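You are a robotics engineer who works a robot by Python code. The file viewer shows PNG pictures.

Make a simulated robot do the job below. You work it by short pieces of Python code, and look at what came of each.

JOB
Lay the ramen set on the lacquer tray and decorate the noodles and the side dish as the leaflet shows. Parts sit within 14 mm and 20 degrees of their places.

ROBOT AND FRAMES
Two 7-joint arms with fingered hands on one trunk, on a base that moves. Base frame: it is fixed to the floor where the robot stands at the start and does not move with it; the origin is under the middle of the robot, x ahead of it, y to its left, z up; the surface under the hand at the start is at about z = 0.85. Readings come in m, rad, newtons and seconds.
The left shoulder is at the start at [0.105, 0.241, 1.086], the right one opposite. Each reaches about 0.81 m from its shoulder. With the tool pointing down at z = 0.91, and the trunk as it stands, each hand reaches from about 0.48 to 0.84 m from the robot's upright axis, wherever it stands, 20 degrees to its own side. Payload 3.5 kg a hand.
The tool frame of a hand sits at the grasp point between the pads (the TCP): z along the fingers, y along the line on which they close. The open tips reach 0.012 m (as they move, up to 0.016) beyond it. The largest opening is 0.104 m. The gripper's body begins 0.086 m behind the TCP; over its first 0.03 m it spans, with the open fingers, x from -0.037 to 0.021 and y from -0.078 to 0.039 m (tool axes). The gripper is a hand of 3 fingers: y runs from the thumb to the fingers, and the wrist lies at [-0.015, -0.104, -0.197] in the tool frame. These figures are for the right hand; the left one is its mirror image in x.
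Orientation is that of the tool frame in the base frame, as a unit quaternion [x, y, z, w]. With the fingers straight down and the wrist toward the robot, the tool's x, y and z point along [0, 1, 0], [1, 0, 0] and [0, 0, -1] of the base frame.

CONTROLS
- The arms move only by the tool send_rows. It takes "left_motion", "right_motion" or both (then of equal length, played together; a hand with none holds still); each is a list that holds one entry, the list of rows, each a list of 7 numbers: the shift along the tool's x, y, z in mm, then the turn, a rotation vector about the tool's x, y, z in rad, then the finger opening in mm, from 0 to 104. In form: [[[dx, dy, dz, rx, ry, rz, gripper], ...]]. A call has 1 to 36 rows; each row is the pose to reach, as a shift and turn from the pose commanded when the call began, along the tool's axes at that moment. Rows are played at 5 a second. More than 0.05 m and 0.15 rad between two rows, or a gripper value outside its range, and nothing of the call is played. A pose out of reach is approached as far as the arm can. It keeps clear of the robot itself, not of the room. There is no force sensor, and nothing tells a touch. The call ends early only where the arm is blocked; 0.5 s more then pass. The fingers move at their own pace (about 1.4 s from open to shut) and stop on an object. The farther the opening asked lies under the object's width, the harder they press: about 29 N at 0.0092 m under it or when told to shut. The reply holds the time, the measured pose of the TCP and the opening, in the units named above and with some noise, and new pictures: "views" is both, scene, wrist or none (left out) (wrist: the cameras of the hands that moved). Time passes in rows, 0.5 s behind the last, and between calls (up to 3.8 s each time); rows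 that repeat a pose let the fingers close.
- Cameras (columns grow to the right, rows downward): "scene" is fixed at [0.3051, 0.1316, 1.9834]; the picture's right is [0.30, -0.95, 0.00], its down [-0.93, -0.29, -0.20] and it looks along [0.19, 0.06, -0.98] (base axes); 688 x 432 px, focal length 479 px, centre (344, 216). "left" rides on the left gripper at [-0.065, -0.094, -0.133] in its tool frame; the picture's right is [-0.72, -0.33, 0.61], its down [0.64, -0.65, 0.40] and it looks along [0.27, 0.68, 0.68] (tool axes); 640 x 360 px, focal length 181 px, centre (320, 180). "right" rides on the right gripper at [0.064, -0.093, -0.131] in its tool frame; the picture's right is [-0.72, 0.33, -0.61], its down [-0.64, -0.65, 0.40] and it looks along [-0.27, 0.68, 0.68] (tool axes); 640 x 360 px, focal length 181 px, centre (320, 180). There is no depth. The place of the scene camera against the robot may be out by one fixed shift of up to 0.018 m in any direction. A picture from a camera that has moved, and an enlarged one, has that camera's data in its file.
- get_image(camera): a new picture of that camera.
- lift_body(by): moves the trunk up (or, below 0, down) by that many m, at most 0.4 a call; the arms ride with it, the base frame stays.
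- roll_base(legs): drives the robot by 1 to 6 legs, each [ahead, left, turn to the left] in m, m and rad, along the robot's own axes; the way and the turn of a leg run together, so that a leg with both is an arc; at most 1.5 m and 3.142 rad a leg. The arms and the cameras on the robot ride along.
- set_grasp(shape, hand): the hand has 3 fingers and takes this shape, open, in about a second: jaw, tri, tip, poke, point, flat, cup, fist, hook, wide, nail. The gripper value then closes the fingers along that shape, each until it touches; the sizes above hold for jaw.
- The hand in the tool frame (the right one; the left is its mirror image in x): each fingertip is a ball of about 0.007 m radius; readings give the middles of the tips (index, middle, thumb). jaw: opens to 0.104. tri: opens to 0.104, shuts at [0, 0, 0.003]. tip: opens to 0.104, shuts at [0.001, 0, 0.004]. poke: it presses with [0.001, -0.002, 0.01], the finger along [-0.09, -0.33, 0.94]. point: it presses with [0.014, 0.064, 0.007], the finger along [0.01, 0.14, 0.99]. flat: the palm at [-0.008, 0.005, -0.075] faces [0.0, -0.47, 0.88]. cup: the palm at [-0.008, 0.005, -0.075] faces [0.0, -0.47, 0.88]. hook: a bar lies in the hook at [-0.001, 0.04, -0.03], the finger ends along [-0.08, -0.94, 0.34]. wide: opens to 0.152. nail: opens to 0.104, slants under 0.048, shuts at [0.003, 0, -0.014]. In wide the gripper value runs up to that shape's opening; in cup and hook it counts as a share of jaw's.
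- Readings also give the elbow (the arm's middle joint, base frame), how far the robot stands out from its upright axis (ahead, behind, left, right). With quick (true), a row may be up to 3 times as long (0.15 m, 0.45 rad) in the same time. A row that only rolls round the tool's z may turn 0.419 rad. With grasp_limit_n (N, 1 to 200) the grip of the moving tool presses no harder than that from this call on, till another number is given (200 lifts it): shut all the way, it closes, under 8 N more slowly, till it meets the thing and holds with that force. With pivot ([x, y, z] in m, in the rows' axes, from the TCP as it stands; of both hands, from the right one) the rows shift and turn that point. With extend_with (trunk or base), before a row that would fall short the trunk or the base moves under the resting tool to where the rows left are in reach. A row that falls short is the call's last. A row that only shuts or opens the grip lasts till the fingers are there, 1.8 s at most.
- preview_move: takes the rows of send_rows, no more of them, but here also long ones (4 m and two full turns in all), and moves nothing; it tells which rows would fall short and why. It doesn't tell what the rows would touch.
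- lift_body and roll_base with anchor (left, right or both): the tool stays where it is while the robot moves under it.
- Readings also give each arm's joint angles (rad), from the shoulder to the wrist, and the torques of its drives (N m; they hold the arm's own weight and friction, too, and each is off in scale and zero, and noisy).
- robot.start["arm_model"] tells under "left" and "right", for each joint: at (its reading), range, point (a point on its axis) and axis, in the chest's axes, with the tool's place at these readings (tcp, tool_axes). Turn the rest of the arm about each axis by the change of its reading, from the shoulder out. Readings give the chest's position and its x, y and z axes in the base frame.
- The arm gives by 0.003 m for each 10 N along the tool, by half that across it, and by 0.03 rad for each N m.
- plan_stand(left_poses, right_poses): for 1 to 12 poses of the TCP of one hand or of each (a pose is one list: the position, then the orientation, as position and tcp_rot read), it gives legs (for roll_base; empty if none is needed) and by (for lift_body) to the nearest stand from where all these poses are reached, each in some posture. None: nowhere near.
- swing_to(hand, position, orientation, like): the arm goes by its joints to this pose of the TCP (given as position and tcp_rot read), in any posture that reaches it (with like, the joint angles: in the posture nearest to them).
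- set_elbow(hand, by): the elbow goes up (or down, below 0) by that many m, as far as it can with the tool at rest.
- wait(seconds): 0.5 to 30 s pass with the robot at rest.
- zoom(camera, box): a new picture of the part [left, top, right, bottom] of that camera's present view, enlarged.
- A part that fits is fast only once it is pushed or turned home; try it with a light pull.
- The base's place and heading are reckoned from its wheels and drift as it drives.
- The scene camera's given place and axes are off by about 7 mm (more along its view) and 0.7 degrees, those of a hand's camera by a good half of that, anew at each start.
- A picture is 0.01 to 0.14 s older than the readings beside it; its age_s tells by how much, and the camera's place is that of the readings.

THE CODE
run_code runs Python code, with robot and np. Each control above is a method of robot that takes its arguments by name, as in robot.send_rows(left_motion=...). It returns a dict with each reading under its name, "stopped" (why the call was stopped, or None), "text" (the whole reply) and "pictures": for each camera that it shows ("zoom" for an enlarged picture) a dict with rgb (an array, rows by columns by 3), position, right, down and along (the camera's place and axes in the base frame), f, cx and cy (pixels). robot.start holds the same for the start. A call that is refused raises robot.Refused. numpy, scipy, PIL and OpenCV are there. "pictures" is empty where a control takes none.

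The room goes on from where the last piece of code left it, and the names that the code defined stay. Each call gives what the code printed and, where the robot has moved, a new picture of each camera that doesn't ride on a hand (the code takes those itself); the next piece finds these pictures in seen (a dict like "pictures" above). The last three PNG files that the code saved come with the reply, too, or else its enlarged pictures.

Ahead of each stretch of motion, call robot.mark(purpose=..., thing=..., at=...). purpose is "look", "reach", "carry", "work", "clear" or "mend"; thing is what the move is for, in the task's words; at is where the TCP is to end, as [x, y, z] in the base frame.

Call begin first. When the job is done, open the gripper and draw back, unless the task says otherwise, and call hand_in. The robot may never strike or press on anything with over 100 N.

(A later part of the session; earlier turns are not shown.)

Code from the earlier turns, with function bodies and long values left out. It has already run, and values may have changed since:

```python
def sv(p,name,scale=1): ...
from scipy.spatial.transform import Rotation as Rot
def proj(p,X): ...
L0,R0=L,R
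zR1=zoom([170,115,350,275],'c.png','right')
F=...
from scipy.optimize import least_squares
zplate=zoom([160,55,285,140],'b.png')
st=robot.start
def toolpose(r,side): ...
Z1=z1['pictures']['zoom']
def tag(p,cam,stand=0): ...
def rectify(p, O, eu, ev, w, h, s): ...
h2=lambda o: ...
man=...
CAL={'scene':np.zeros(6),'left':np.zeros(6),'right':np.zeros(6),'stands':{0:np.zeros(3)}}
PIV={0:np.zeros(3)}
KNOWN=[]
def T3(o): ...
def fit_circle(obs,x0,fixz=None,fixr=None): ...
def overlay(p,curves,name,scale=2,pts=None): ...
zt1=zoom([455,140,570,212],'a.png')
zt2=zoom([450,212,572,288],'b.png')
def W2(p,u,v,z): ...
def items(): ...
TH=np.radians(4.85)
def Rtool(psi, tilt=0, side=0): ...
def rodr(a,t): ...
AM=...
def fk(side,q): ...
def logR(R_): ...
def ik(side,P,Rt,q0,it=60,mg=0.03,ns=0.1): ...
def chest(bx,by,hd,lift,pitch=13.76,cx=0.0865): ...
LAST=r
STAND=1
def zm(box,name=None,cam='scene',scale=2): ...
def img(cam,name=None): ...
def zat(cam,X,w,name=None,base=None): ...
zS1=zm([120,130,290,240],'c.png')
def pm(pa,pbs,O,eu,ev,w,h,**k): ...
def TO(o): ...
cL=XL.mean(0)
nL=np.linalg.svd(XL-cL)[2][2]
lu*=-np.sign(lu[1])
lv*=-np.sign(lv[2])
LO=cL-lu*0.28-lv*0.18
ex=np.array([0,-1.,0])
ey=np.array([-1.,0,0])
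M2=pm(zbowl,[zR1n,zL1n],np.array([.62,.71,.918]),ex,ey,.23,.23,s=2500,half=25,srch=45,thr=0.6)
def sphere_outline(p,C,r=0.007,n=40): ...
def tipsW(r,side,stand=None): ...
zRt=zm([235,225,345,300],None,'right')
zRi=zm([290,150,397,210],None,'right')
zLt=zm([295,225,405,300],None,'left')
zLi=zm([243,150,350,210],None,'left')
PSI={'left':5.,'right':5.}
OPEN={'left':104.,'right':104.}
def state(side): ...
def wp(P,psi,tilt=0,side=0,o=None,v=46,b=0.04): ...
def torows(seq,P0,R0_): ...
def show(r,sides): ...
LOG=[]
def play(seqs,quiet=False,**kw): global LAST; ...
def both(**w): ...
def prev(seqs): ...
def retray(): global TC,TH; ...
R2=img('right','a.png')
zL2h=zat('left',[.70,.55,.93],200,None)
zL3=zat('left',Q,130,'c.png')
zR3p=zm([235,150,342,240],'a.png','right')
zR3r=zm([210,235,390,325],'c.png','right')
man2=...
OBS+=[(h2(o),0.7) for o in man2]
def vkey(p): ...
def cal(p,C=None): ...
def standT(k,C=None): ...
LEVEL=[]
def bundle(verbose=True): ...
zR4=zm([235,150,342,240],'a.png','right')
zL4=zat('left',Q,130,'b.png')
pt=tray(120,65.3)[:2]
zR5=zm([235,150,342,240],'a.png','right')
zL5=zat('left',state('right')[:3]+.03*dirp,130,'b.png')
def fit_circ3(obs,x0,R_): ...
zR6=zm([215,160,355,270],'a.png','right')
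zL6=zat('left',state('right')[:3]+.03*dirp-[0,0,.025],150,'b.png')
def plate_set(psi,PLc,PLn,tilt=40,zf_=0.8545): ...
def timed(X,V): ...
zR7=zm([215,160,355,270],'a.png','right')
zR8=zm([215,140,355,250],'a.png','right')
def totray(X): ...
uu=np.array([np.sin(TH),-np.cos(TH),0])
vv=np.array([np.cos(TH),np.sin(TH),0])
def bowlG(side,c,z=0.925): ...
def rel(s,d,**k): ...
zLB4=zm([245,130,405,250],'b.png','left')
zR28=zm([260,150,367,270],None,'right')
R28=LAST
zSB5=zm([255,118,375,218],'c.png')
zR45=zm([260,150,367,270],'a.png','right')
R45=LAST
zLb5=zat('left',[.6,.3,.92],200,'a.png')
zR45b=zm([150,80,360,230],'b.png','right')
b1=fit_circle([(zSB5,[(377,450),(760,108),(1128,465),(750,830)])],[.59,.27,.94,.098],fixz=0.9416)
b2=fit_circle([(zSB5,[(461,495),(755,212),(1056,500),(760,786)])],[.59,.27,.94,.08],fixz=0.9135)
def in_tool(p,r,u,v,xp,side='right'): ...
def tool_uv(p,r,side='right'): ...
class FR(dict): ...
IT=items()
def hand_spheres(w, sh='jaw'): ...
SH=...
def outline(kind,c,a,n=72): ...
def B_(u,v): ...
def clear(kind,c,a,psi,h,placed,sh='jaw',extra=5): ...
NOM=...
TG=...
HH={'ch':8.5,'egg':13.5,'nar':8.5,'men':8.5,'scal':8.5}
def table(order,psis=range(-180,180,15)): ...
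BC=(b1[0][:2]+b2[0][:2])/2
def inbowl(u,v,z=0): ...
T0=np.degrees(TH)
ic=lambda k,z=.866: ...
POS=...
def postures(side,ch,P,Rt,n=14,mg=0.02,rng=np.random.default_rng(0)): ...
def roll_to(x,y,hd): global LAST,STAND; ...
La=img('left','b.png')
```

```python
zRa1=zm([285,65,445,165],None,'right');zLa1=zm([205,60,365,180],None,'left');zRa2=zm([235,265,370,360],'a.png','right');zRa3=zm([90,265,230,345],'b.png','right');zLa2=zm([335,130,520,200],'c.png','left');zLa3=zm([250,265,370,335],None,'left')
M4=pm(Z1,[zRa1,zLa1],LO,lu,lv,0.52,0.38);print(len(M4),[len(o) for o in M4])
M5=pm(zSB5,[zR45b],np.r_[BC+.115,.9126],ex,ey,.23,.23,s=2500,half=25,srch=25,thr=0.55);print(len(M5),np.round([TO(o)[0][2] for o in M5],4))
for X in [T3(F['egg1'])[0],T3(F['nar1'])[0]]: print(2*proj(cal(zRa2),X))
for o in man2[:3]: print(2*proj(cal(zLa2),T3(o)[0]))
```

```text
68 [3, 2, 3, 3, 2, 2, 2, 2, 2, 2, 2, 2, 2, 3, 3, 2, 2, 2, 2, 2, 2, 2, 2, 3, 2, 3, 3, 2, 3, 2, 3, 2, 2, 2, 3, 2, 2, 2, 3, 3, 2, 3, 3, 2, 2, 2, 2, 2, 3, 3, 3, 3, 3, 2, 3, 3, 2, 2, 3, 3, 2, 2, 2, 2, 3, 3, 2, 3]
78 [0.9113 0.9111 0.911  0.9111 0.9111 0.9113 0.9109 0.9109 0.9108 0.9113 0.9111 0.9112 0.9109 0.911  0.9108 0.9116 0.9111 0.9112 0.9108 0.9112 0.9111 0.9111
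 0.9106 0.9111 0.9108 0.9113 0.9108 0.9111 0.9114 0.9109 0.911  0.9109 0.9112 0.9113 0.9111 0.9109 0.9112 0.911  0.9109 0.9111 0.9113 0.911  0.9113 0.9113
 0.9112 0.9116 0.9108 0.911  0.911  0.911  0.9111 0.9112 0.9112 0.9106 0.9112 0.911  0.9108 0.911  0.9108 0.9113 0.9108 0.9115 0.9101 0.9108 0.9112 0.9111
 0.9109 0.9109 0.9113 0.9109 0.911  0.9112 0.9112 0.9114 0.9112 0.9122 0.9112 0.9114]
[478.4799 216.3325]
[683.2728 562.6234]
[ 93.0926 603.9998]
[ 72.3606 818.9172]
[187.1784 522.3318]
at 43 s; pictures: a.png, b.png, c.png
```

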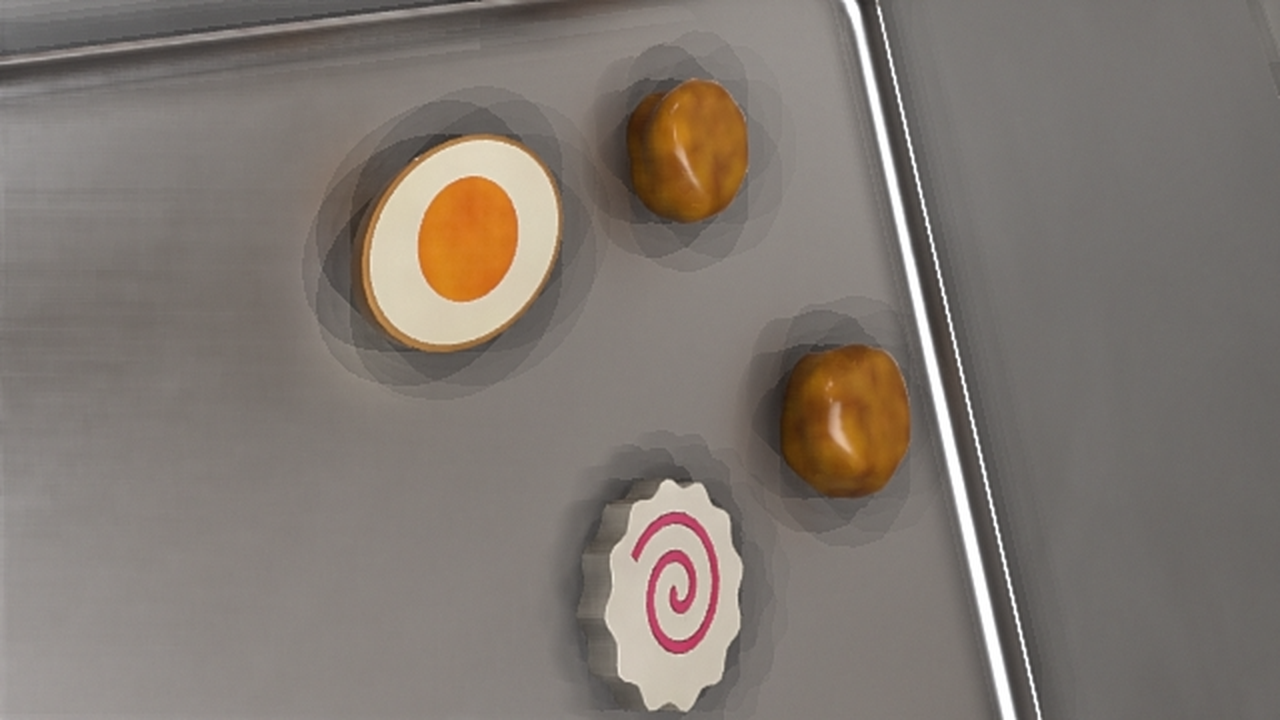

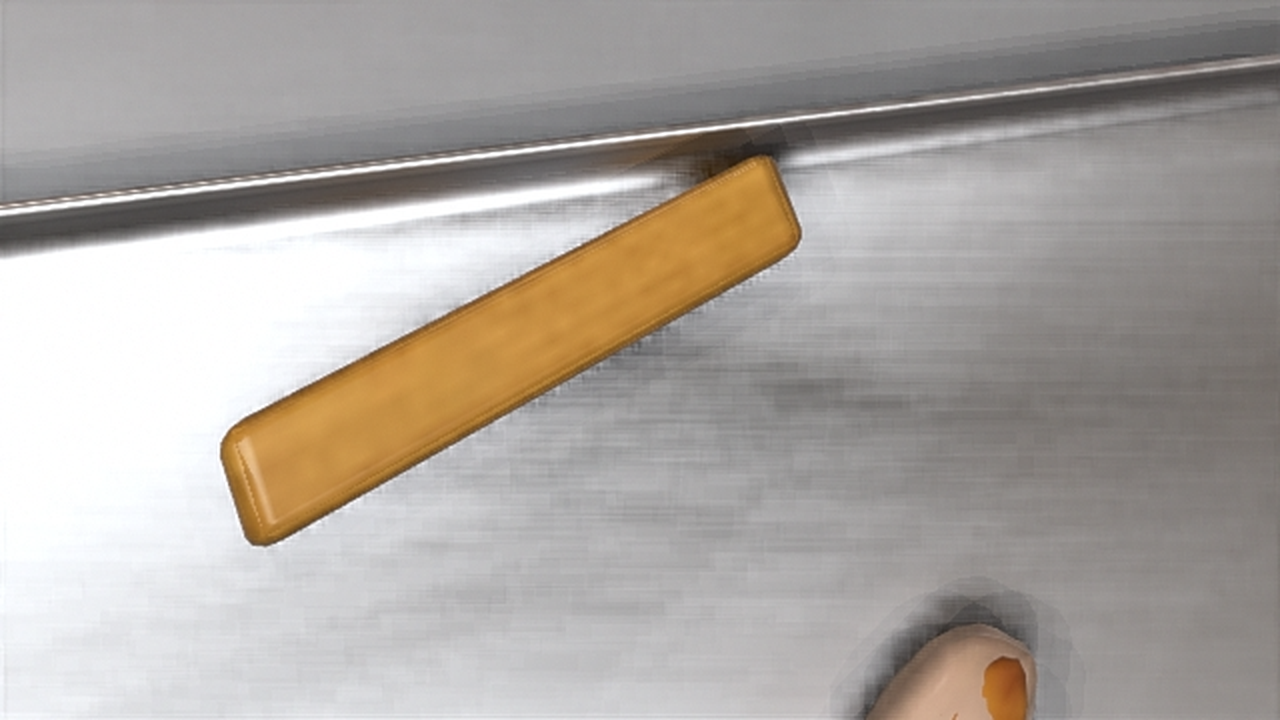

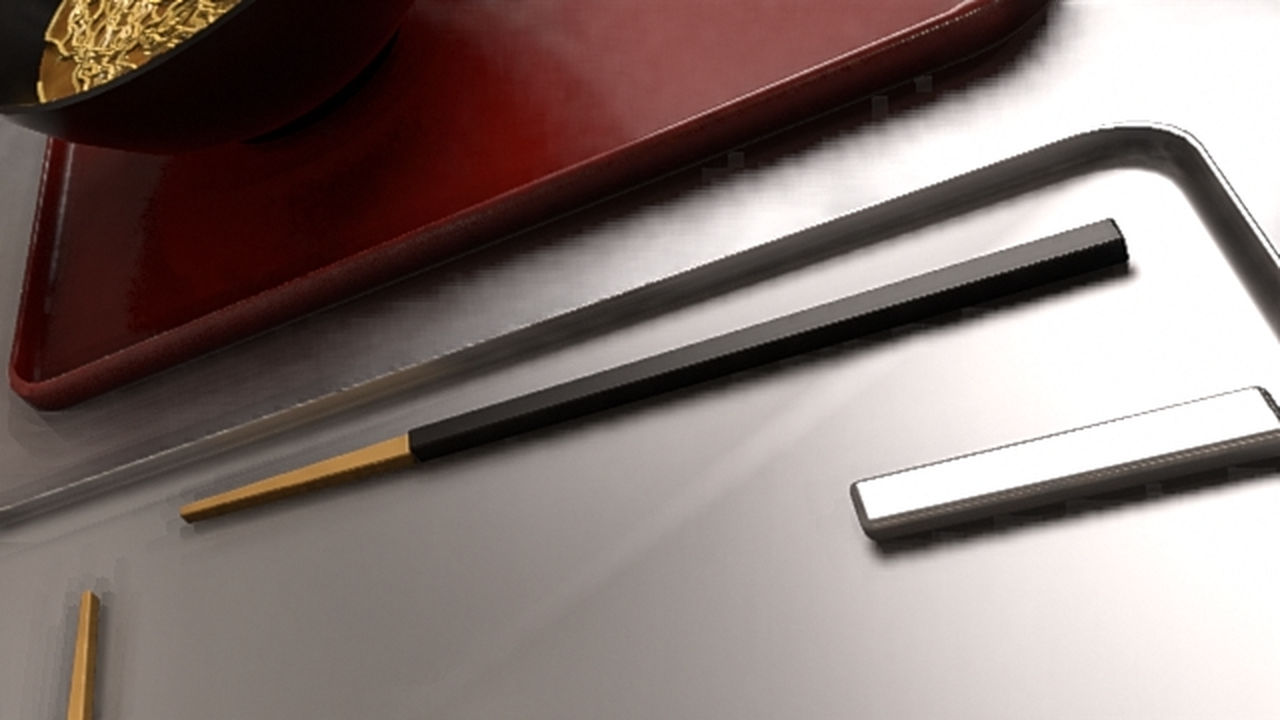

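```python
man3=[[(zt1,251,555),(zRa2,468,239),(zR1,612,176)],[(zt1,523,458),(zRa2,634,558)],[(zt2,75,229),(zRa3,783,198)],[(zt2,136,420),(zRa3,255,480)],[(zplate,940,833),(zLa2,90,593),(zR3r,412,250)],[(zS1,1053,162),(zLa2,183,510),(zR3r,192,458)]]
OBS+=[(o,1.5) for o in M4[::2]]+[(o,1.5) for o in M5[::3]]+[(h2(o),0.8) for o in man3]
bundle();retray()
for o in man[:5]+man3+man2: print(T3(o)[0],np.round(T3(o)[1],4))
print('noodles',np.mean([TO(o)[0][2] for o in M5]),np.mean([TO(o)[0][2] for o in M2]))
def rebowl(p=zSB5,pts=[(461,495),(755,212),(1056,500),(760,786)]):
    global BC
    b2=fit_circle([(p,pts)],[.59,.27,.94,.08],fixz=0.9125);BC=b2[0][:2];print('bowl',b2,totray(BC))
rebowl();IT=items()
for k,v in IT.items(): print(k,v[0],round(v[1],1),round(v[2],4))
def plane_view(p,c,z,w=0.1,s=8000): return rectify(cal(p),np.array([c[0]+w/2,c[1]+w/2,z]),ex,ey,w,w,s)
a=ic('chA');c1=inbowl(-53.5,2,.925)
prev(both(right=[wp(a+[0,0,.04],-75.4,o=34),wp(a,-75.4,b=.001),wp(a+[0,0,.05],-75.4),wp([.62,.1,.99],-80),wp(c1+[0,0,.05],T0-90),wp(c1,T0-90)]))
```

```text
{'scene': array([-0.0002, -0.0024, -0.0035, -0.0041, -0.0006,  0.0109, -0.    ]), 'left': array([-0.0058,  0.0022,  0.0062,  0.0047,  0.0077, -0.0091, -0.    ]), 'right': array([-0.0004, -0.0015, -0.0122,  0.0037,  0.0099, -0.0009, -0.    ]), 'stands': {0: array([0., 0., 0.]), 1: array([0.0024, 0.0002, 0.0012]), 2: array([0.0025, 0.0018, 0.0034])}}
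cost 76.55126152496928 med 0.061438708178897114 known [0.4 0.7 0.7 1.7 1.4 1.5 0.6 0.4 1.  1.1 0.7 1.9]
vp [[ 0.   0.   0.2 -0.3 -1.1 -0. ]
 [ 0.1  0.1 -0.1 -0.2  0.   0.3]
 [-0.4 -0.2  0.2  0.6 -0.8  0.1]
 [-0.6  0.2 -0.   0.3 -0.7  0.1]
 [ 0.5  0.1  0.   0.   0.3 -0.5]
 [-0.6  0.2 -0.1 -0.6 -0.1 -0.1]
 [ 0.1 -0.5 -0.2  1.   1.  -0.5]
 [ 0.2 -0.1 -0.2  0.3  0.6  0. ]
 [ 0.2  0.2  0.1 -0.7  0.9  0.1]
 [ 0.2  0.   0.1 -0.1  0.4  0.1]
 [ 0.1  0.   0.  -0.2  0.2  0.1]]
sd [0.0012 0.0018 0.001  0.0016 0.0011 0.0014 0.0001 0.0006 0.0006 0.0006 0.0013 0.0013 0.0011 0.0001 0.0004 0.0004 0.0005 0.0013 0.0011 0.0011 0.0001 0.0009
 0.001  0.0013 0.0008 0.001  0.0014]
tray [0.5637 0.1867] 4.737852029680044 0.29819482194181124 0.41756239900743947
[ 0.6824 -0.0819  0.8708] [0.0006 0.0004 0.0004]
[ 0.7307 -0.1373  0.8624] [0.0003 0.0005 0.0002]
[ 0.6145 -0.1954  0.8628] [0.0002 0.0005 0.0003]
[ 0.5716 -0.2729  0.8712] [0.0003 0.0003]
[ 0.5057 -0.1412  0.8657] [0.0003 0.0007 0.0006]
[ 0.6832 -0.082   0.8695] [0.0003 0.0001 0.0003]
[ 0.7213 -0.1316  0.8633] [0.0001 0.0001]
[ 0.5628 -0.066   0.8644] [0. 0.]
[ 0.5277 -0.0882  0.8635] [0.0002 0.0002]
[0.6459 0.4898 0.8583] [0.0002 0.0002 0.0001]
[0.6151 0.4676 0.8594] [0.0002 0.0001 0.0002]
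[0.6456 0.4899 0.8582] [0.0003 0.0005 0.0004 0.0004]
[0.6383 0.5587 0.8601] [0.0001 0.0002 0.0002]
[0.6152 0.4678 0.8589] [0.0002 0.0002 0.0001 0.0003]
[0.7131 0.4607 0.8668] [0.0001 0.0004 0.0004]
[0.7097 0.4745 0.8678] [0.0001 0.0002 0.0002]
[0.7114 0.4748 0.8556] [0.0003 0.0003]
noodles 0.9113827764905059 0.9116497910540535
bowl (array([0.5919, 0.2725, 0.9125, 0.0802]), np.float64(4.560720019375353e-05)) [-83.1516  35.1646]
chA [ 0.7676 -0.2474  0.858 ] 14.5 0.0607
chB [ 0.6895 -0.1858  0.858 ] 101.7 0.0603
chC [ 0.5862 -0.1379  0.858 ] -106.7 0.0598
egg1 [ 0.6834 -0.0825  0.868 ] 14.9 0.0414
egg2 [ 0.5722 -0.2741  0.868 ] 15.0 0.0411
men1 [ 0.5462 -0.0781  0.859 ] 31.8 0.0423
men2 [ 0.6395 -0.3093  0.859 ] 9.2 0.0437
nar1 [ 0.7323 -0.1388  0.859 ] 146.0 0.03
nar2 [ 0.6155 -0.1968  0.859 ] -136.8 0.03
scal [ 0.5064 -0.1429  0.858 ] 0 0.026
k1 [ 0.7411 -0.0694  0.861 ] 0 0.026
k2 [ 0.7775 -0.1194  0.861 ] 0 0.026
k3 [ 0.4925 -0.0979  0.861 ] 0 0.026
k4 [ 0.5064 -0.2076  0.861 ] 0 0.026
rest [0.7357 0.4729 0.863 ] 10.4 0.0476
stickA [0.6359 0.5944 0.857 ] -84.4 0.2101
spoon [0.7184 0.6823 0.87  ] 6.2 0.1496
stickB [0.5812 0.4654 0.857 ] 5.0 0.0698
35 rows: every row is in reach
right fingertips at the last pose, as now bent (base frame): [[0.596, 0.293, 0.92], [0.579, 0.292, 0.92], [0.585, 0.352, 0.921]]
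at 43 s; pictures: scene
```

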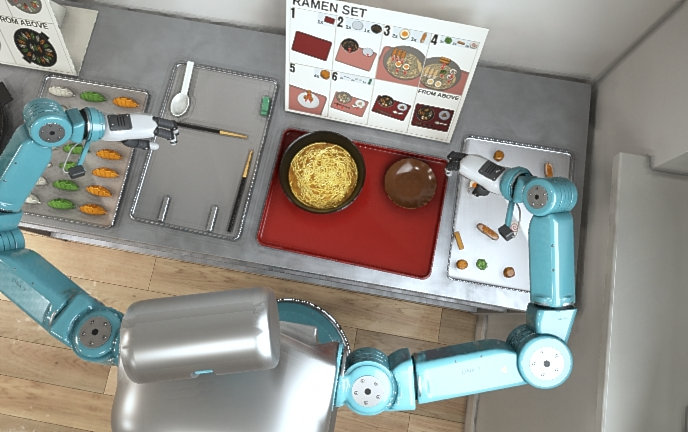

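```python
def check_room(seq,side='right'):
    sg=1 if side=='right' else -1;out={}
    for nm,t,r in [('wrist',[-.015*sg,-.104,-.197],.053),('cam',[.07*sg,-.1,-.14],.035),('knuckle',[0,.035,-.06],.035),('palm',[-.008*sg,-.035,-.115],.045)]:
        X=np.array([x[:3]+Rtool(*x[3:])@t for x,o in seq])
        ys=-0.3337+0.1*(X[:,0]-0.45);sill=np.hypot(np.maximum(0,X[:,1]-ys),np.maximum(0,np.maximum(1.02-X[:,2],X[:,2]-1.085)))-r
        wall=X[:,1]-(ys-0.036)-r
        lf=np.where((X[:,1]>-r)&(X[:,1]<0.44+r),-(X-cL)@(nL*np.sign(nL[0]))-r,1)
        out[nm]=(round(min(sill.min(),wall.min()),3),round(lf.min(),3),round((X[:,2]-r).min(),3))
    print('room (sill/wall, leaflet, lowest):',out)
def rgo(wps,**k):
    sq=both(right=wps);check_room(sq['right'])
    if not prev(sq): raise RuntimeError('preview')
    return play(sq,**k)
def tcp_for(X,psi,tilt=0,side=0,off=(-0.0015,-0.0004,0.0036)): return np.array(X)-Rtool(psi,tilt,side)@np.array(off)
def bulge(k,z): return np.r_[IT[k][0][:2],z]
ACC=20.
G=tcp_for(bulge('chA',.8628),-75.5)
robot.mark(purpose='reach',thing='pork slice',at=[float(a) for a in G])
rgo([wp(G+[0,0,.05],-75.5,o=32,b=.015),wp(G+[0,0,.028],-75.5,v=20)])
def look(X,w=110,curves=(),name='a.png',cam='right'):
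    p=zat(cam,X,w);overlay(p,list(curves)+[sphere_outline(p,c) for c in tipsW(LAST,'right' if cam=='scene' else cam)],name);return p
def outlineW(kind,c,a,z):
    O=outline(kind,np.zeros(2),a)/1000+np.array(c[:2]);return np.c_[O,np.full(len(O),z)]
pA=look(G,130,[outlineW('ch',IT['chA'][0],IT['chA'][1],.86)]);sv(pA,'b.png',2)
img('right','c.png');print(LAST['right_fingertips'])
```

```text
room (sill/wall, leaflet, lowest): {'wrist': (np.float64(0.102), np.float64(1.0), np.float64(1.038)), 'cam': (np.float64(0.129), np.float64(1.0), np.float64(0.999)), 'knuckle': (np.float64(0.015), np.float64(0.156), np.float64(0.919)), 'palm': (np.float64(0.043), np.float64(1.0), np.float64(0.964))}
20 rows: every row is in reach
right fingertips at the last pose, as now bent (base frame): [[0.778, -0.279, 0.889], [0.762, -0.283, 0.889], [0.758, -0.223, 0.89]]
right at [  0.7706  -0.2477   0.8938 -75.4419  -0.1988   0.2561] w 0.0305 elbow [0.4463, -0.1242, 1.097] q [1.892, 0.866, -1.735, 0.726, 1.054, -1.388, 1.381]
t 47.7 chest [0.1511, 0.2915, 1.0897] stopped None []
[[0.0061, 0.0237, 0.0039], [-0.0106, 0.0227, 0.0042], [0.0001, -0.023, 0.0032]]
at 48 s; pictures: scene, a.png, b.png, c.png
```

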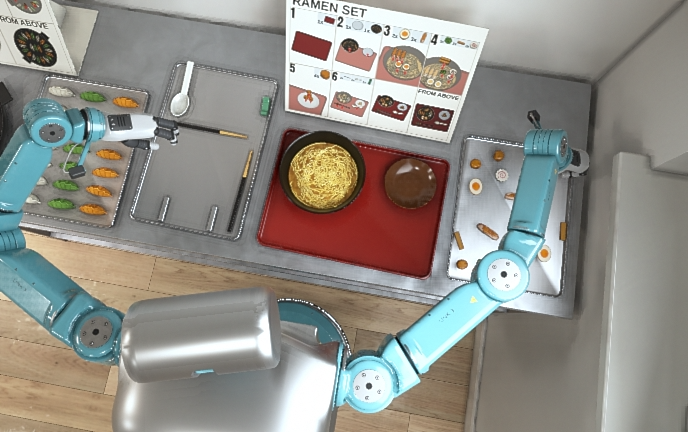

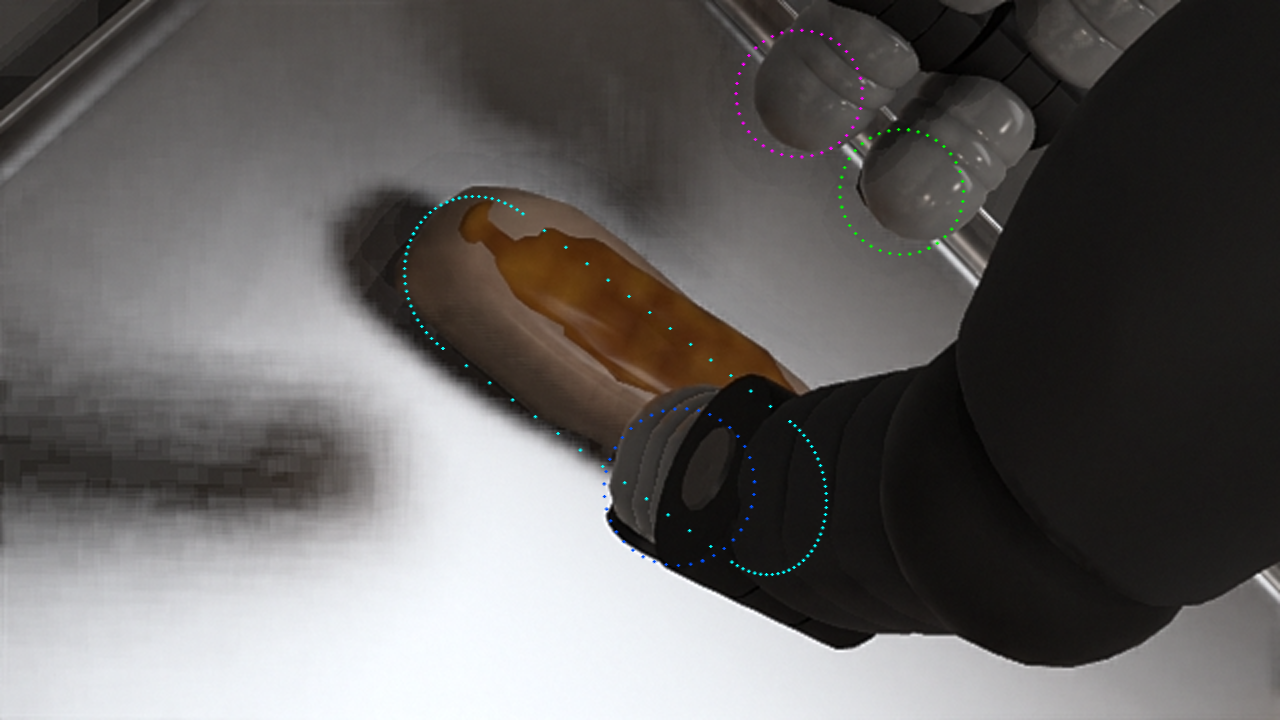

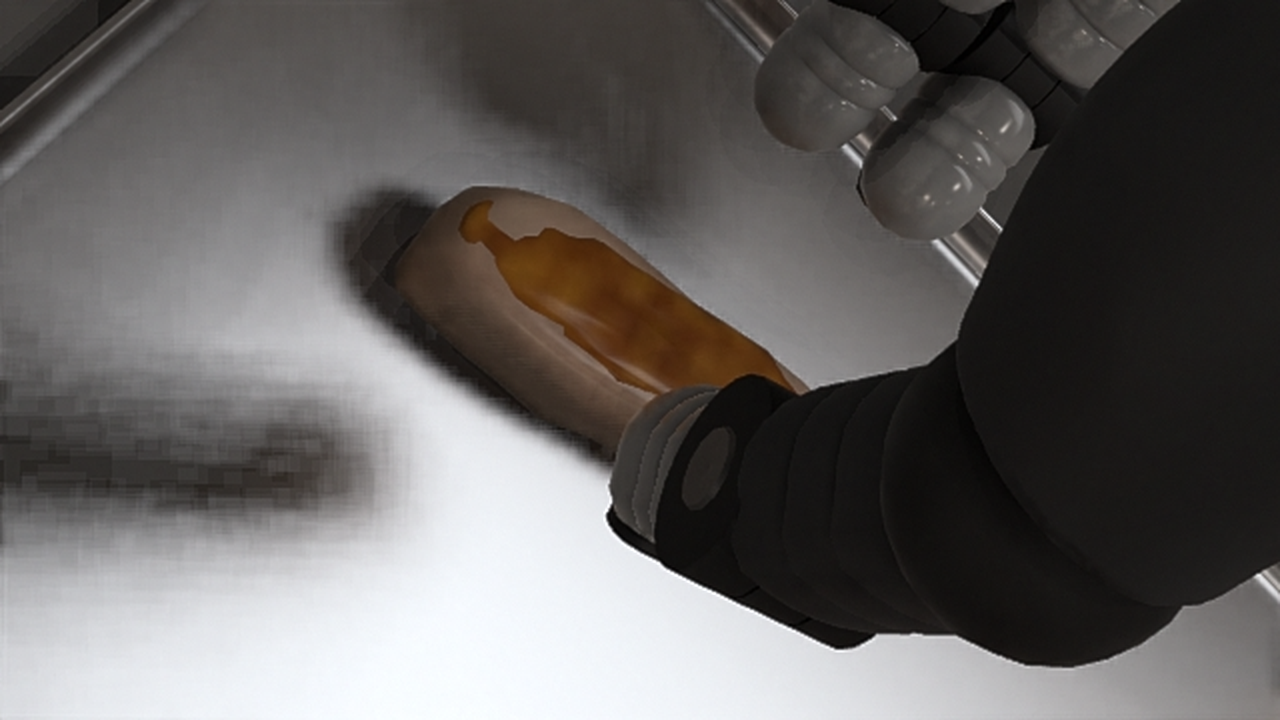

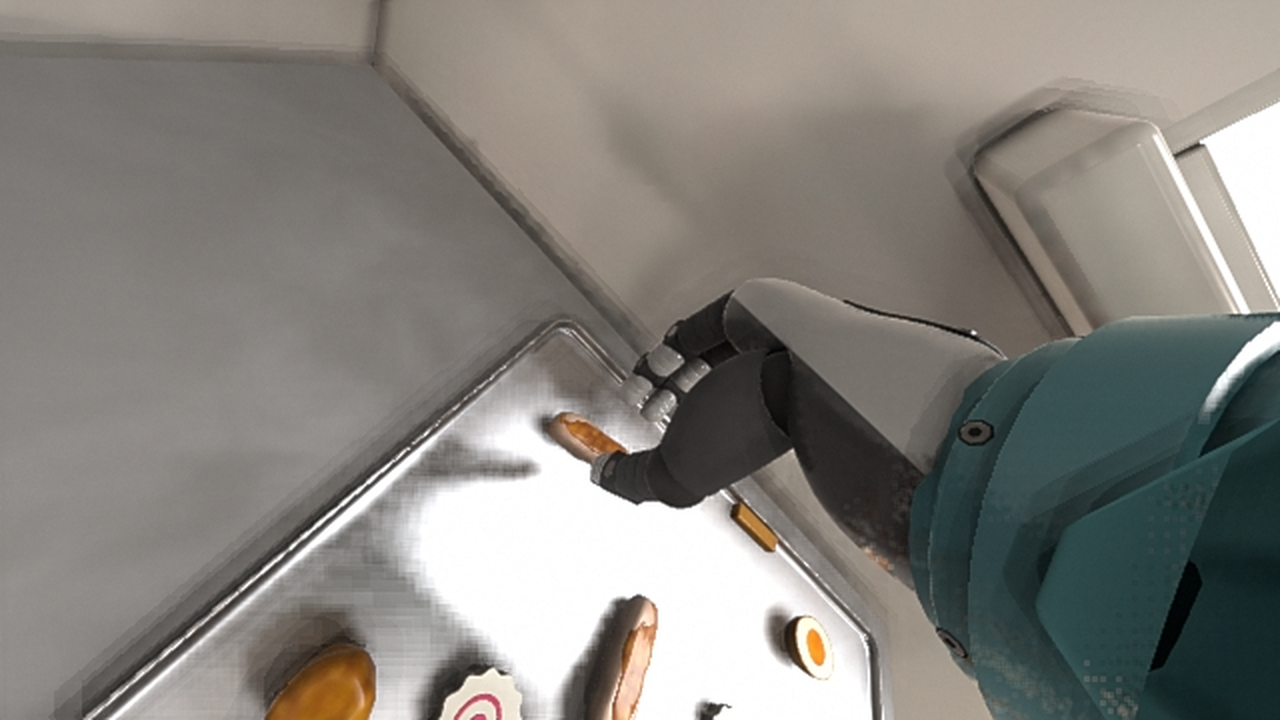

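```python
print(T3([(pA,478,222),(zt1,1118,281)]))
P,Rt=toolpose(LAST,'right');print(Rt.T@(pA['position']-P),Rt.T@pA['along'],Rt.T@pA['right'])
for p,r in ((zR45,R45),(zR28,R28),(zR3p,LOG[1])):
    P,Rt=toolpose(r,'right');print(Rt.T@(p['position']-P),Rt.T@p['along'],Rt.T@p['right'])
pM=zm([340,235,450,345],'a.png','right');pW=img('right')
print('wall',W2(pW,375,60,.851),W2(pW,640,335,.851),W2(pW,790,510,.851))
zt3=zm([500,205,590,262],'b.png')
print(2*proj(cal(pM),T3(F['egg2'])[0]))
```

```text
(array([ 0.7929, -0.2399,  0.8664]), [0.0020367925563450832, 0.0020367925563451656])
[ 0.0626 -0.0916 -0.1315] [-0.2684  0.6838  0.6784] [-0.7196  0.3261 -0.6132]
[ 0.0659 -0.0924 -0.1298] [-0.2716  0.6822  0.6788] [-0.7183  0.3257 -0.6148]
[ 0.0666 -0.0933 -0.1306] [-0.2703  0.683   0.6785] [-0.7187  0.3259 -0.6143]
[ 0.0644 -0.095  -0.1323] [-0.2708  0.6854  0.6759] [-0.7185  0.3234 -0.6158]
wall [ 1.0455 -0.313   0.851 ] [ 0.8004 -0.3529  0.851 ] [ 0.6018 -0.3673  0.851 ]
[730.3726 605.8269]
at 48 s; pictures: a.png, b.png
```

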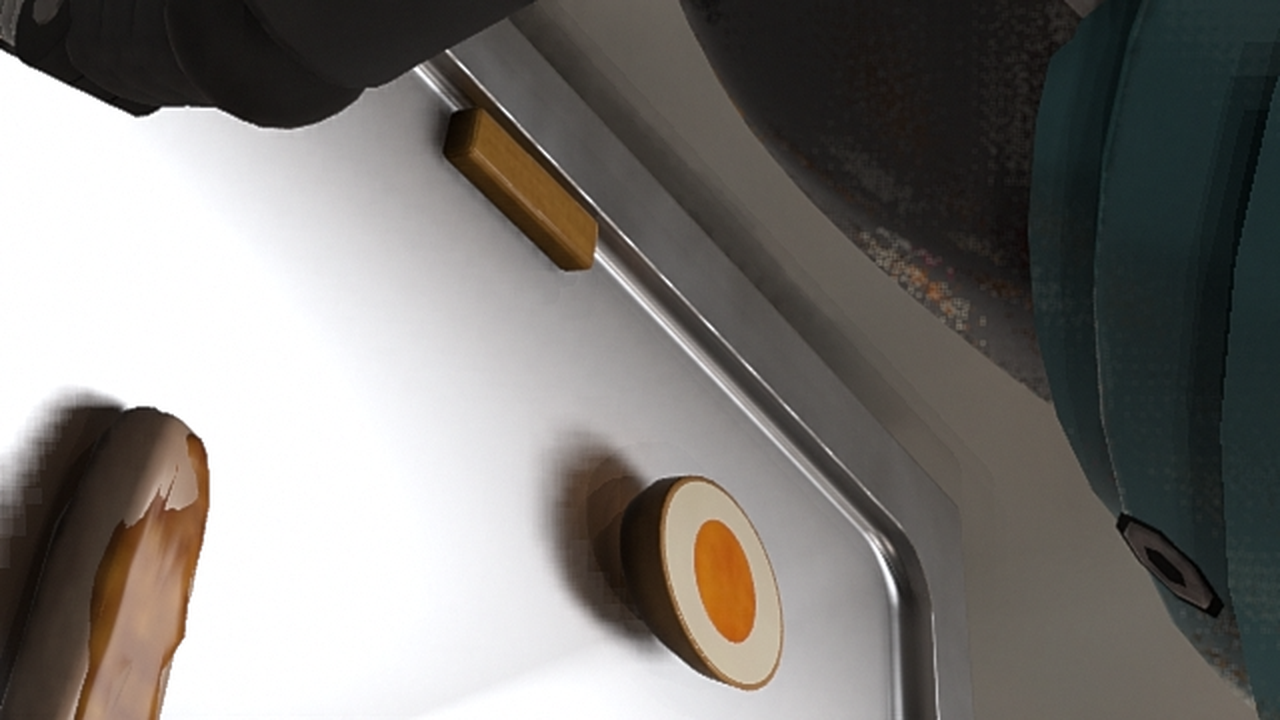

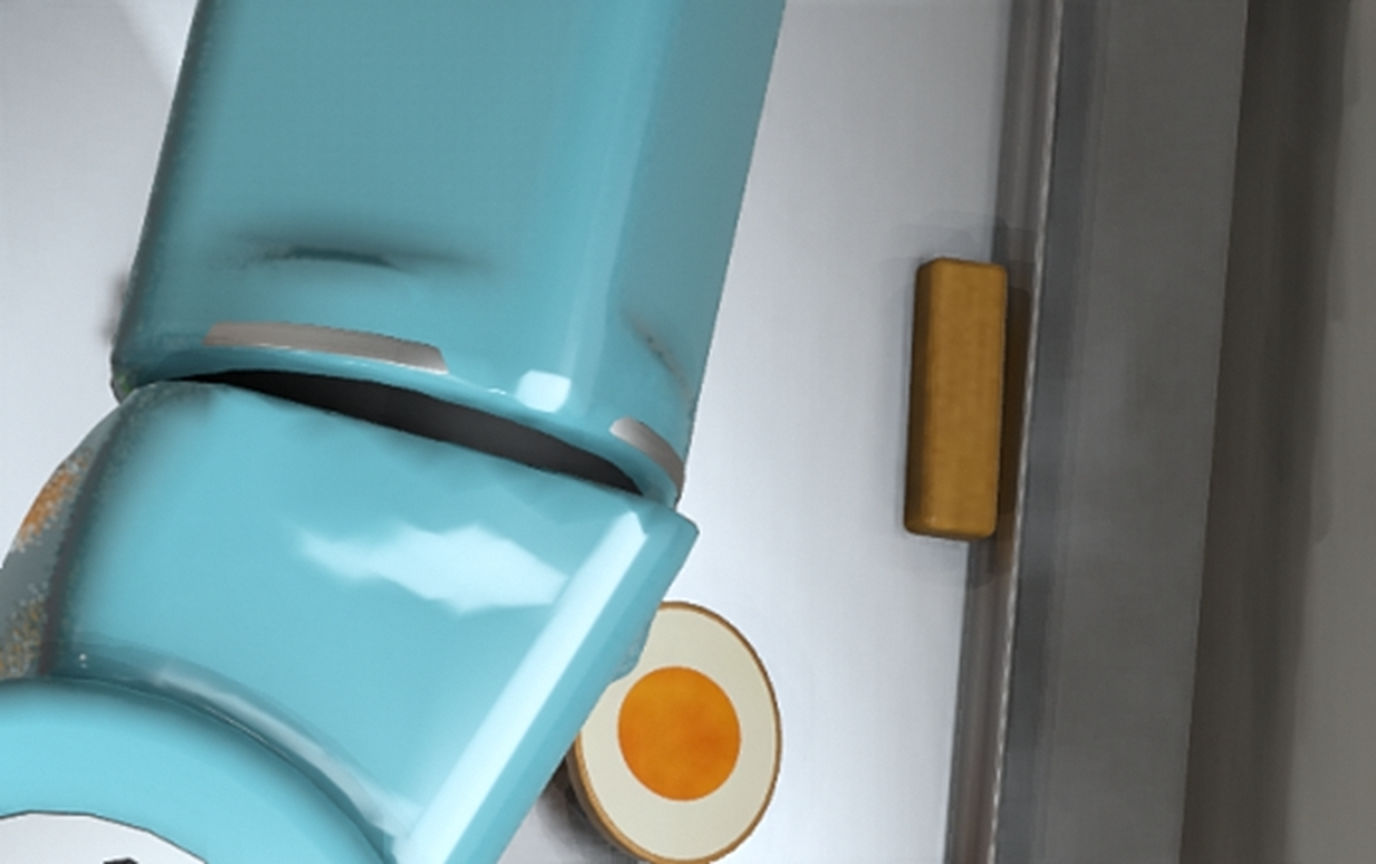

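```python
def camR(p): 
    u_,_,vt=np.linalg.svd(np.array([p['right'],p['down'],p['along']]).T);return u_@vt
pairs={'right':[(R0,st),(zR45,R45),(zR28,R28),(zR3p,LOG[1]),(R2,LOG[0]),(pA,LAST),(zR4,LOG[3]),(zR5,LOG[4]),(zR6,LOG[5]),(zR7,LOG[6]),(zR8,LOG[7])],'left':[(L0,st),(zL2h,LOG[0]),(zL3,LOG[1]),(zL4,LOG[3]),(zL5,LOG[4]),(zL6,LOG[5]),(zLb5,R45),(zLB4,LOG[-4])]}
MOUNT={}
for s,pp in pairs.items():
    ps=np.array([toolpose(r,s)[1].T@(p['position']-toolpose(r,s)[0]) for p,r in pp]);Rs=Rot.from_matrix([toolpose(r,s)[1].T@camR(p) for p,r in pp]);Rm=Rs.mean()
    print(s,ps.mean(0),ps.std(0),(Rm.inv()*Rs).as_rotvec().std(0),Rm.as_matrix().T)
    MOUNT[s]=(np.array([.064,-.093,-.131]) if s=='right' else np.array([-.065,-.094,-.133]),Rm.as_matrix())
def fkpose(r,s):
    P,Rt,_,_=fk(s,r[s+'_joint angles']);Cr=np.array(r['chest axes']).T;u_,_,vt=np.linalg.svd(Cr);Cr=u_@vt;return np.array(r['chest position'])+Cr@P,Cr@Rt
for r in LOG:
    P,Rt=toolpose(r,'right');Pf,Rf=fkpose(r,'right');print(r['time_s'],((Pf-P)*1000).round(1),(logR(Rf@Rt.T)*1000).round(1),r['chest position'],r['robot x, y, heading'])
```

```text
right [ 0.065  -0.0934 -0.1312] [0.0013 0.0009 0.0007] [0.0017 0.0015 0.0014] [[-0.7193  0.3259 -0.6135]
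 [-0.6406 -0.653   0.4041]
 [-0.2689  0.6837  0.6784]]
left [-0.0648 -0.0948 -0.1312] [0.0006 0.0009 0.0008] [0.0016 0.0008 0.0019] [[-0.7181 -0.327   0.6143]
 [ 0.6416 -0.6531  0.4022]
 [ 0.2697  0.683   0.6788]]
7.0 [-0.3 -0.1  2. ] [-0.3  3.  -0.3] [0.1254, 0.4659, 1.092] [0.0394, 0.4575, 0.083]
10.2 [-0.6 -1.5  2.2] [ 1.  -3.  -2.9] [0.125, 0.4659, 1.092] [0.0394, 0.4575, 0.083]
11.5 [-0.1 -0.8 -0.3] [-0.9  0.2 -1.8] [0.1253, 0.4658, 1.091] [0.0394, 0.4575, 0.083]
12.5 [-0.2 -0.7  0.4] [-1.6 -1.   1.1] [0.1255, 0.4659, 1.091] [0.0395, 0.4575, 0.083]
13.6 [ 0.3 -0.2 -0.3] [-2.   2.5 -2.1] [0.1258, 0.4659, 1.0909] [0.0395, 0.4575, 0.083]
14.8 [-0.1 -0.6  1.2] [ 2.8  1.6 -1.5] [0.1257, 0.4659, 1.0909] [0.0394, 0.4575, 0.083]
19.7 [ 0.7 -1.4  0. ] [-2.1 -0.2 -1.1] [0.1258, 0.4658, 1.0909] [0.0395, 0.4575, 0.083]
21.8 [-0.  -0.5  0.3] [0.1 1.  0.6] [0.1253, 0.4661, 1.0911] [0.0395, 0.4575, 0.083]
23.4 [-1.  -1.4  1.6] [-1.2 -0.5 -2. ] [0.1257, 0.4659, 1.0909] [0.0394, 0.4575, 0.083]
24.6 [ 0.9 -0.5  0.6] [-0.9 -0.7 -1.6] [0.1257, 0.4659, 1.0909] [0.0395, 0.4575, 0.083]
28.3 [ 0.4 -1.3  0.1] [-0.3 -0.2  4. ] [0.1258, 0.4659, 1.0906] [0.0394, 0.4575, 0.083]
29.4 [ 0.8 -0.1 -0.5] [-1.8 -4.3  2.1] [0.1258, 0.4659, 1.0906] [0.0395, 0.4575, 0.083]
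31.2 [-0.1 -0.1 -1.4] [ 2.3 -0.2 -0.3] [0.1247, 0.4663, 1.0892] [0.0395, 0.4575, 0.083]
32.6 [-0.1  0.3 -0.8] [ 2.6 -0.5  1.1] [0.125, 0.4663, 1.0891] [0.0395, 0.4575, 0.083]
36.8 [-1.5 -0.7 -0.2] [ 0.1 -1.  -2. ] [0.1248, 0.4661, 1.0895] [0.0394, 0.4575, 0.083]
38.2 [-1.5 -0.2 -0.2] [ 0.3 -2.  -1.1] [0.1245, 0.4662, 1.0895] [0.0395, 0.4575, 0.083]
41.3 [-0.   0.2  0.5] [-1.1 -0.4 -2.9] [0.1253, 0.4655, 1.0909] [0.0394, 0.4575, 0.083]
47.7 [-1.2 -0.8  0.7] [-0.3  0.4 -1. ] [0.1511, 0.2915, 1.0897] [0.0682, 0.2817, 0.133]
at 48 s; pictures: none, as the robot has not moved
```

```python
MOUNT['right']=(np.array([.0643,-.0933,-.131]),MOUNT['right'][1]);MOUNT['left']=(np.array([-.0648,-.0944,-.1326]),MOUNT['left'][1])
def blend(A,B,k,kr=None):
    v=logR(B[1]@A[1].T)*(k if kr is None else kr);t=np.linalg.norm(v)+1e-12;return A[0]+k*(B[0]-A[0]),rodr(v/t,t)@A[1]
def meas(r,s): return blend(toolpose(r,s),fkpose(r,s),0.4,0.35)
def from_cam(p):
    Rt=camR(p)@MOUNT[p['cam']][1].T;return np.array(p['position'])-Rt@MOUNT[p['cam']][0],Rt
def set_pose(p,T):
    Rc=T[1]@MOUNT[p['cam']][1];p.update(position=T[0]+T[1]@MOUNT[p['cam']][0],right=Rc[:,0],down=Rc[:,1],along=Rc[:,2]);p.pop('_R',None);return p
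def torep(P,R_):
    Rw,tw=standT(STAND);return Rw.T@(P-tw),Rw.T@R_
EST={'right':blend(blend(meas(LAST,'right'),from_cam(pA),0.35),torep(G+[0,0,.028],Rtool(-75.5)),0.2,0.1),'left':blend(meas(LAST,'left'),from_cam(La),0.35)}
FUSED={'right':True,'left':True}
for p in (pA,pM,pW): set_pose(p,EST['right'])
def cur(side,r=None):
    P,Rt=EST[side] if r is None else toolpose(r,side);Rw,tw=standT(STAND);return Rw@P+tw,Rw@Rt
def tipsW(r,side):
    P,Rt=cur(side);return P+np.array(r[side+'_fingertips'])@Rt.T
def fixpic(z):
    s=z['cam']
    if s!='scene':
        if not FUSED[s]: EST[s]=blend(EST[s],from_cam(z),0.2);FUSED[s]=True
        set_pose(z,EST[s])
    return z
def zm(box,name=None,cam='scene',scale=2):
    z=fixpic(tag(robot.zoom(camera=cam,box=[int(b) for b in box])['pictures']['zoom'],cam,STAND))
    if name: sv(z,name,scale)
    return z
def img(cam,name=None):
    z=fixpic(tag(robot.get_image(camera=cam)['pictures'][cam],cam,STAND))
    if name: sv(z,name,2)
    return z
DEV=[]
def play(seqs,quiet=False,**kw):
    global LAST
    n=len(next(iter(seqs.values())));i=0;nch=int(np.ceil(n/36));sz=int(np.ceil(n/nch))
    while i<n:
        a={s+'_motion':[torows(q[i:i+sz],*cur(s))] for s,q in seqs.items()}
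        r=robot.send_rows(**a,**kw);LAST=r;LOG.append(r);j=min(n,i+sz)-1;bad=bool(r['stopped'])
        for s,q in seqs.items():
            pred=torep(q[j][0][:3],Rtool(*q[j][0][3:]));m=meas(r,s);PSI[s]=q[j][0][3];OPEN[s]=q[j][1];d=m[0]-pred[0];DEV.append((r['time_s'],s,d,logR(m[1]@pred[1].T)))
            if not quiet: print('  off mm',(d*1000).round(1),'mrad',(DEV[-1][3]*1000).round(0))
            if np.linalg.norm(d)>0.006 or bad: EST[s]=m;bad=True
            else: EST[s]=blend(pred,m,0.4)
            FUSED[s]=False
        if bad: print(r['text']);raise RuntimeError('move fell short')
        i+=sz
    if not quiet: show(r,seqs)
    return r
# fingertips seen by a hand's own camera are rigid with it: no reading noise there
def own(p,r,s,i,u,v,sg):
    q=set_pose({k:v_ for k,v_ in p.items()},(np.zeros(3),np.eye(3)));q['novp']=True;q['stand']=0
    KNOWN.append((q,u/2,v/2,np.array(r[s+'_fingertips'][i]),0,sg))
cross=[k for k in KNOWN if k[0] is zL2h or k[0] is zL3];KNOWN.clear();KNOWN+=[(*k[:5],0.0015) for k in cross]
for p,r,s,i,u,v in [(zRt,st,'right',2,612,468),(zRi,st,'right',0,433,297),(zRi,st,'right',1,545,406),(zLt,st,'left',2,753,545),(zLi,st,'left',0,870,259),(zLi,st,'left',1,747,372),(zR3p,LOG[1],'right',0,843,398),(zR3p,LOG[1],'right',1,931,474),(zR45,R45,'right',0,669,250),(zR45,R45,'right',1,731,302),(pA,LAST,'right',0,815,91),(pA,LAST,'right',1,920,179)]: own(p,r,s,i,u,v,0.0012)
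import types
src_fix=True
def bundle(verbose=True,svp=(0.0008,0.0013)):
    ks=[k for k in CAL['stands'] if k!=0]
    pics=[];pid={};ip=[];iu=[];io=[];iw=[]
    def pi(p):
        cal(p);k=(p['_k'],p['stand'] if p['cam']!='scene' else 0)
        if k not in pid: pid[k]=len(pics);pics.append({k:v for k,v in p.items() if k!='rgb'})
        return pid[k]
    for n,(o,w) in enumerate(OBS):
        for p,u,v in o: ip.append(pi(p));iu.append([(u-p['cx'])/p['f'],(v-p['cy'])/p['f'],1]);io.append(n);iw.append(w)
    kn=[(pi(p),np.array([(u-p['cx'])/p['f'],(v-p['cy'])/p['f'],1]),X,k,sg) for p,u,v,X,k,sg in KNOWN]
    vks=[p['_k'] for p in pics if p['cam']!='scene' and not p.get('novp')];n0=18+3*len(ks)
    def unpack(x):
        C={'scene':np.r_[x[:6],0],'left':np.r_[x[6:12],0],'right':np.r_[x[12:18],0],'stands':{0:np.zeros(3)},'vp':{k:x[n0+6*i:n0+6*i+6] for i,k in enumerate(vks)}}
        for i,k in enumerate(ks): C['stands'][k]=x[18+3*i:21+3*i]
        return C
    sig=np.array([.012]*3+[.010]*3+([.004,.004,.008]+[.007]*3)*2+[.01,.01,.015]*len(ks)+([svp[0]]*3+[svp[1]]*3)*len(vks))
    ip=np.array(ip);iu=np.array(iu);io=np.array(io);iw=np.array(iw)
    def res(x):
        C=unpack(x);qs=[cal(p,C) for p in pics]
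        Ps=np.array([q['position'] for q in qs]);Rs=np.array([np.array([q['right'],q['down'],q['along']]).T for q in qs])
        d=np.einsum('nij,nj->ni',Rs[ip],iu);d/=np.linalg.norm(d,axis=1)[:,None];o=Ps[ip];M=np.eye(3)-d[:,:,None]*d[:,None,:]
        A=np.zeros((len(OBS),3,3));b=np.zeros((len(OBS),3));np.add.at(A,io,M);np.add.at(b,io,np.einsum('nij,nj->ni',M,o))
        X=np.linalg.solve(A,b[...,None])[...,0]
        rob=lambda r:np.sign(r)*np.sqrt(2*(np.sqrt(1+r*r)-1)+1e-14)
        out=[x/sig,rob((np.cross(X[io]-o,d)/(0.0003*iw[:,None])).ravel())]
        for idx,sg in LEVEL: out.append(rob((X[idx,2]-X[idx,2].mean())/sg))
        for i,dd,Xk,k,sg in kn:
            Rw,tw=standT(k,C);dv=Rs[i]@dd;out.append(np.cross(Rw@Xk+tw-Ps[i],dv/np.linalg.norm(dv))/sg)
        return np.concatenate(out)
    x0=np.concatenate([CAL['scene'][:6],CAL['left'][:6],CAL['right'][:6]]+[CAL['stands'][k] for k in ks]+[CAL['vp'].get(k,np.zeros(6)) for k in vks])
    r=least_squares(res,x0,x_scale=sig,max_nfev=20)
    CAL.update(unpack(r.x))
    if verbose:
        print({k:v for k,v in CAL.items() if k!='vp'});print('cost',r.cost,'known',np.linalg.norm(r.fun[-3*len(kn):].reshape(-1,3),axis=1).round(1))
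        print('vp',np.array([(v*1000).round(1) for v in CAL['vp'].values()])[-5:])
man4=[[(pM,725,581),(zt3,679,734),(zR1,764,489)],[(pM,484,110),(zt3,1005,266)],[(pM,598,222),(zt3,997,536)],[(pM,592,267),(zt3,921,529)]]
OBS+=[(h2(o),0.8) for o in man4]
bundle();retray();rebowl()
for o in man[:5]+man3+man4+[[(pA,478,222),(zt1,1118,281)]]+man2[3:]: print(T3(o)[0],np.round(T3(o)[1],4))
print('noodles',np.mean([TO(o)[0][2] for o in M5]),state('right'))
overlay(pA,[outlineW('ch',IT['chA'][0],IT['chA'][1],.861)]+[sphere_outline(pA,c) for c in tipsW(LAST,'right')],'a.png')
sv(np.hstack([plane_view(zt1,IT['chA'][0],.867,.08,8000),plane_view(pA,IT['chA'][0],.867,.08,8000)]),'b.png')
```

```text
{'scene': array([-0.0003, -0.0013, -0.0044, -0.0037, -0.0004,  0.0101,  0.    ]), 'left': array([-0.0049,  0.0026,  0.006 ,  0.0046,  0.0065, -0.0098,  0.    ]), 'right': array([-0.0004, -0.0005, -0.0123,  0.0039,  0.0099, -0.0018,  0.    ]), 'stands': {0: array([0., 0., 0.]), 1: array([0.0019, 0.0009, 0.0012]), 2: array([0.002 , 0.0025, 0.0028])}}
cost 75.35831155651115 known [0.4 0.4 0.5 1.5 0.  0.5 0.5 1.3 0.6 0.7 0.5 0.2 0.4 1.2 1.  0.2]
vp [[ 0.4 -0.  -0.2  0.4  0.4 -0.3]
 [ 0.4  0.3  0.4 -0.6  0.8  0.1]
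 [ 0.2  0.1  0.1 -0.1  0.3  0.1]
 [-0.   0.3 -0.1 -0.3 -0.   0.1]
 [ 0.  -0.   0.  -0.   0.  -0. ]]
tray [0.5633 0.1864] 4.7867980336465425 0.2984340269178417 0.4178423911058895
bowl (array([0.5914, 0.2722, 0.9125, 0.0803]), np.float64(5.170507785803857e-05)) [-83.2356  35.1671]
[ 0.6827 -0.0826  0.8697] [0.0006 0.0004 0.0004]
[ 0.7312 -0.138   0.8614] [0.0003 0.0004 0.0002]
[ 0.6148 -0.1965  0.8616] [0.0002 0.0004 0.0004]
[ 0.5718 -0.2742  0.87  ] [0.0002 0.0002]
[ 0.5058 -0.1422  0.8644] [0.0003 0.0007 0.0007]
[ 0.6834 -0.0826  0.8685] [0.0003 0.0001 0.0002]
[ 0.7216 -0.1322  0.8625] [0.0001 0.0001]
[ 0.5627 -0.0667  0.8639] [0.0001 0.0001]
[ 0.5275 -0.0889  0.8631] [0.0001 0.0001]
[0.6455 0.49   0.8575] [0.0002 0.0003 0.0001]
[0.6147 0.4677 0.8585] [0.0002 0.0001 0.0002]
[ 0.5715 -0.274   0.8704] [0.0002 0.0004 0.0002]
[ 0.6606 -0.3103  0.8634] [0.0001 0.0001]
[ 0.6185 -0.3185  0.8618] [0. 0.]
[ 0.6166 -0.3076  0.8615] [0.0005 0.0005]
[ 0.7919 -0.2389  0.8665] [0.0004 0.0004]
[0.7127 0.4608 0.8661] [0.0001 0.0003 0.0004]
[0.7094 0.4747 0.8672] [0.0001 0.0002 0.0003]
[0.7111 0.4749 0.8549] [0.0003 0.0003]
noodles 0.9108172317679278 [  0.769   -0.2481   0.8942 -75.4864  -0.1734   0.2358]
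at 48 s; pictures: a.png, b.png
```

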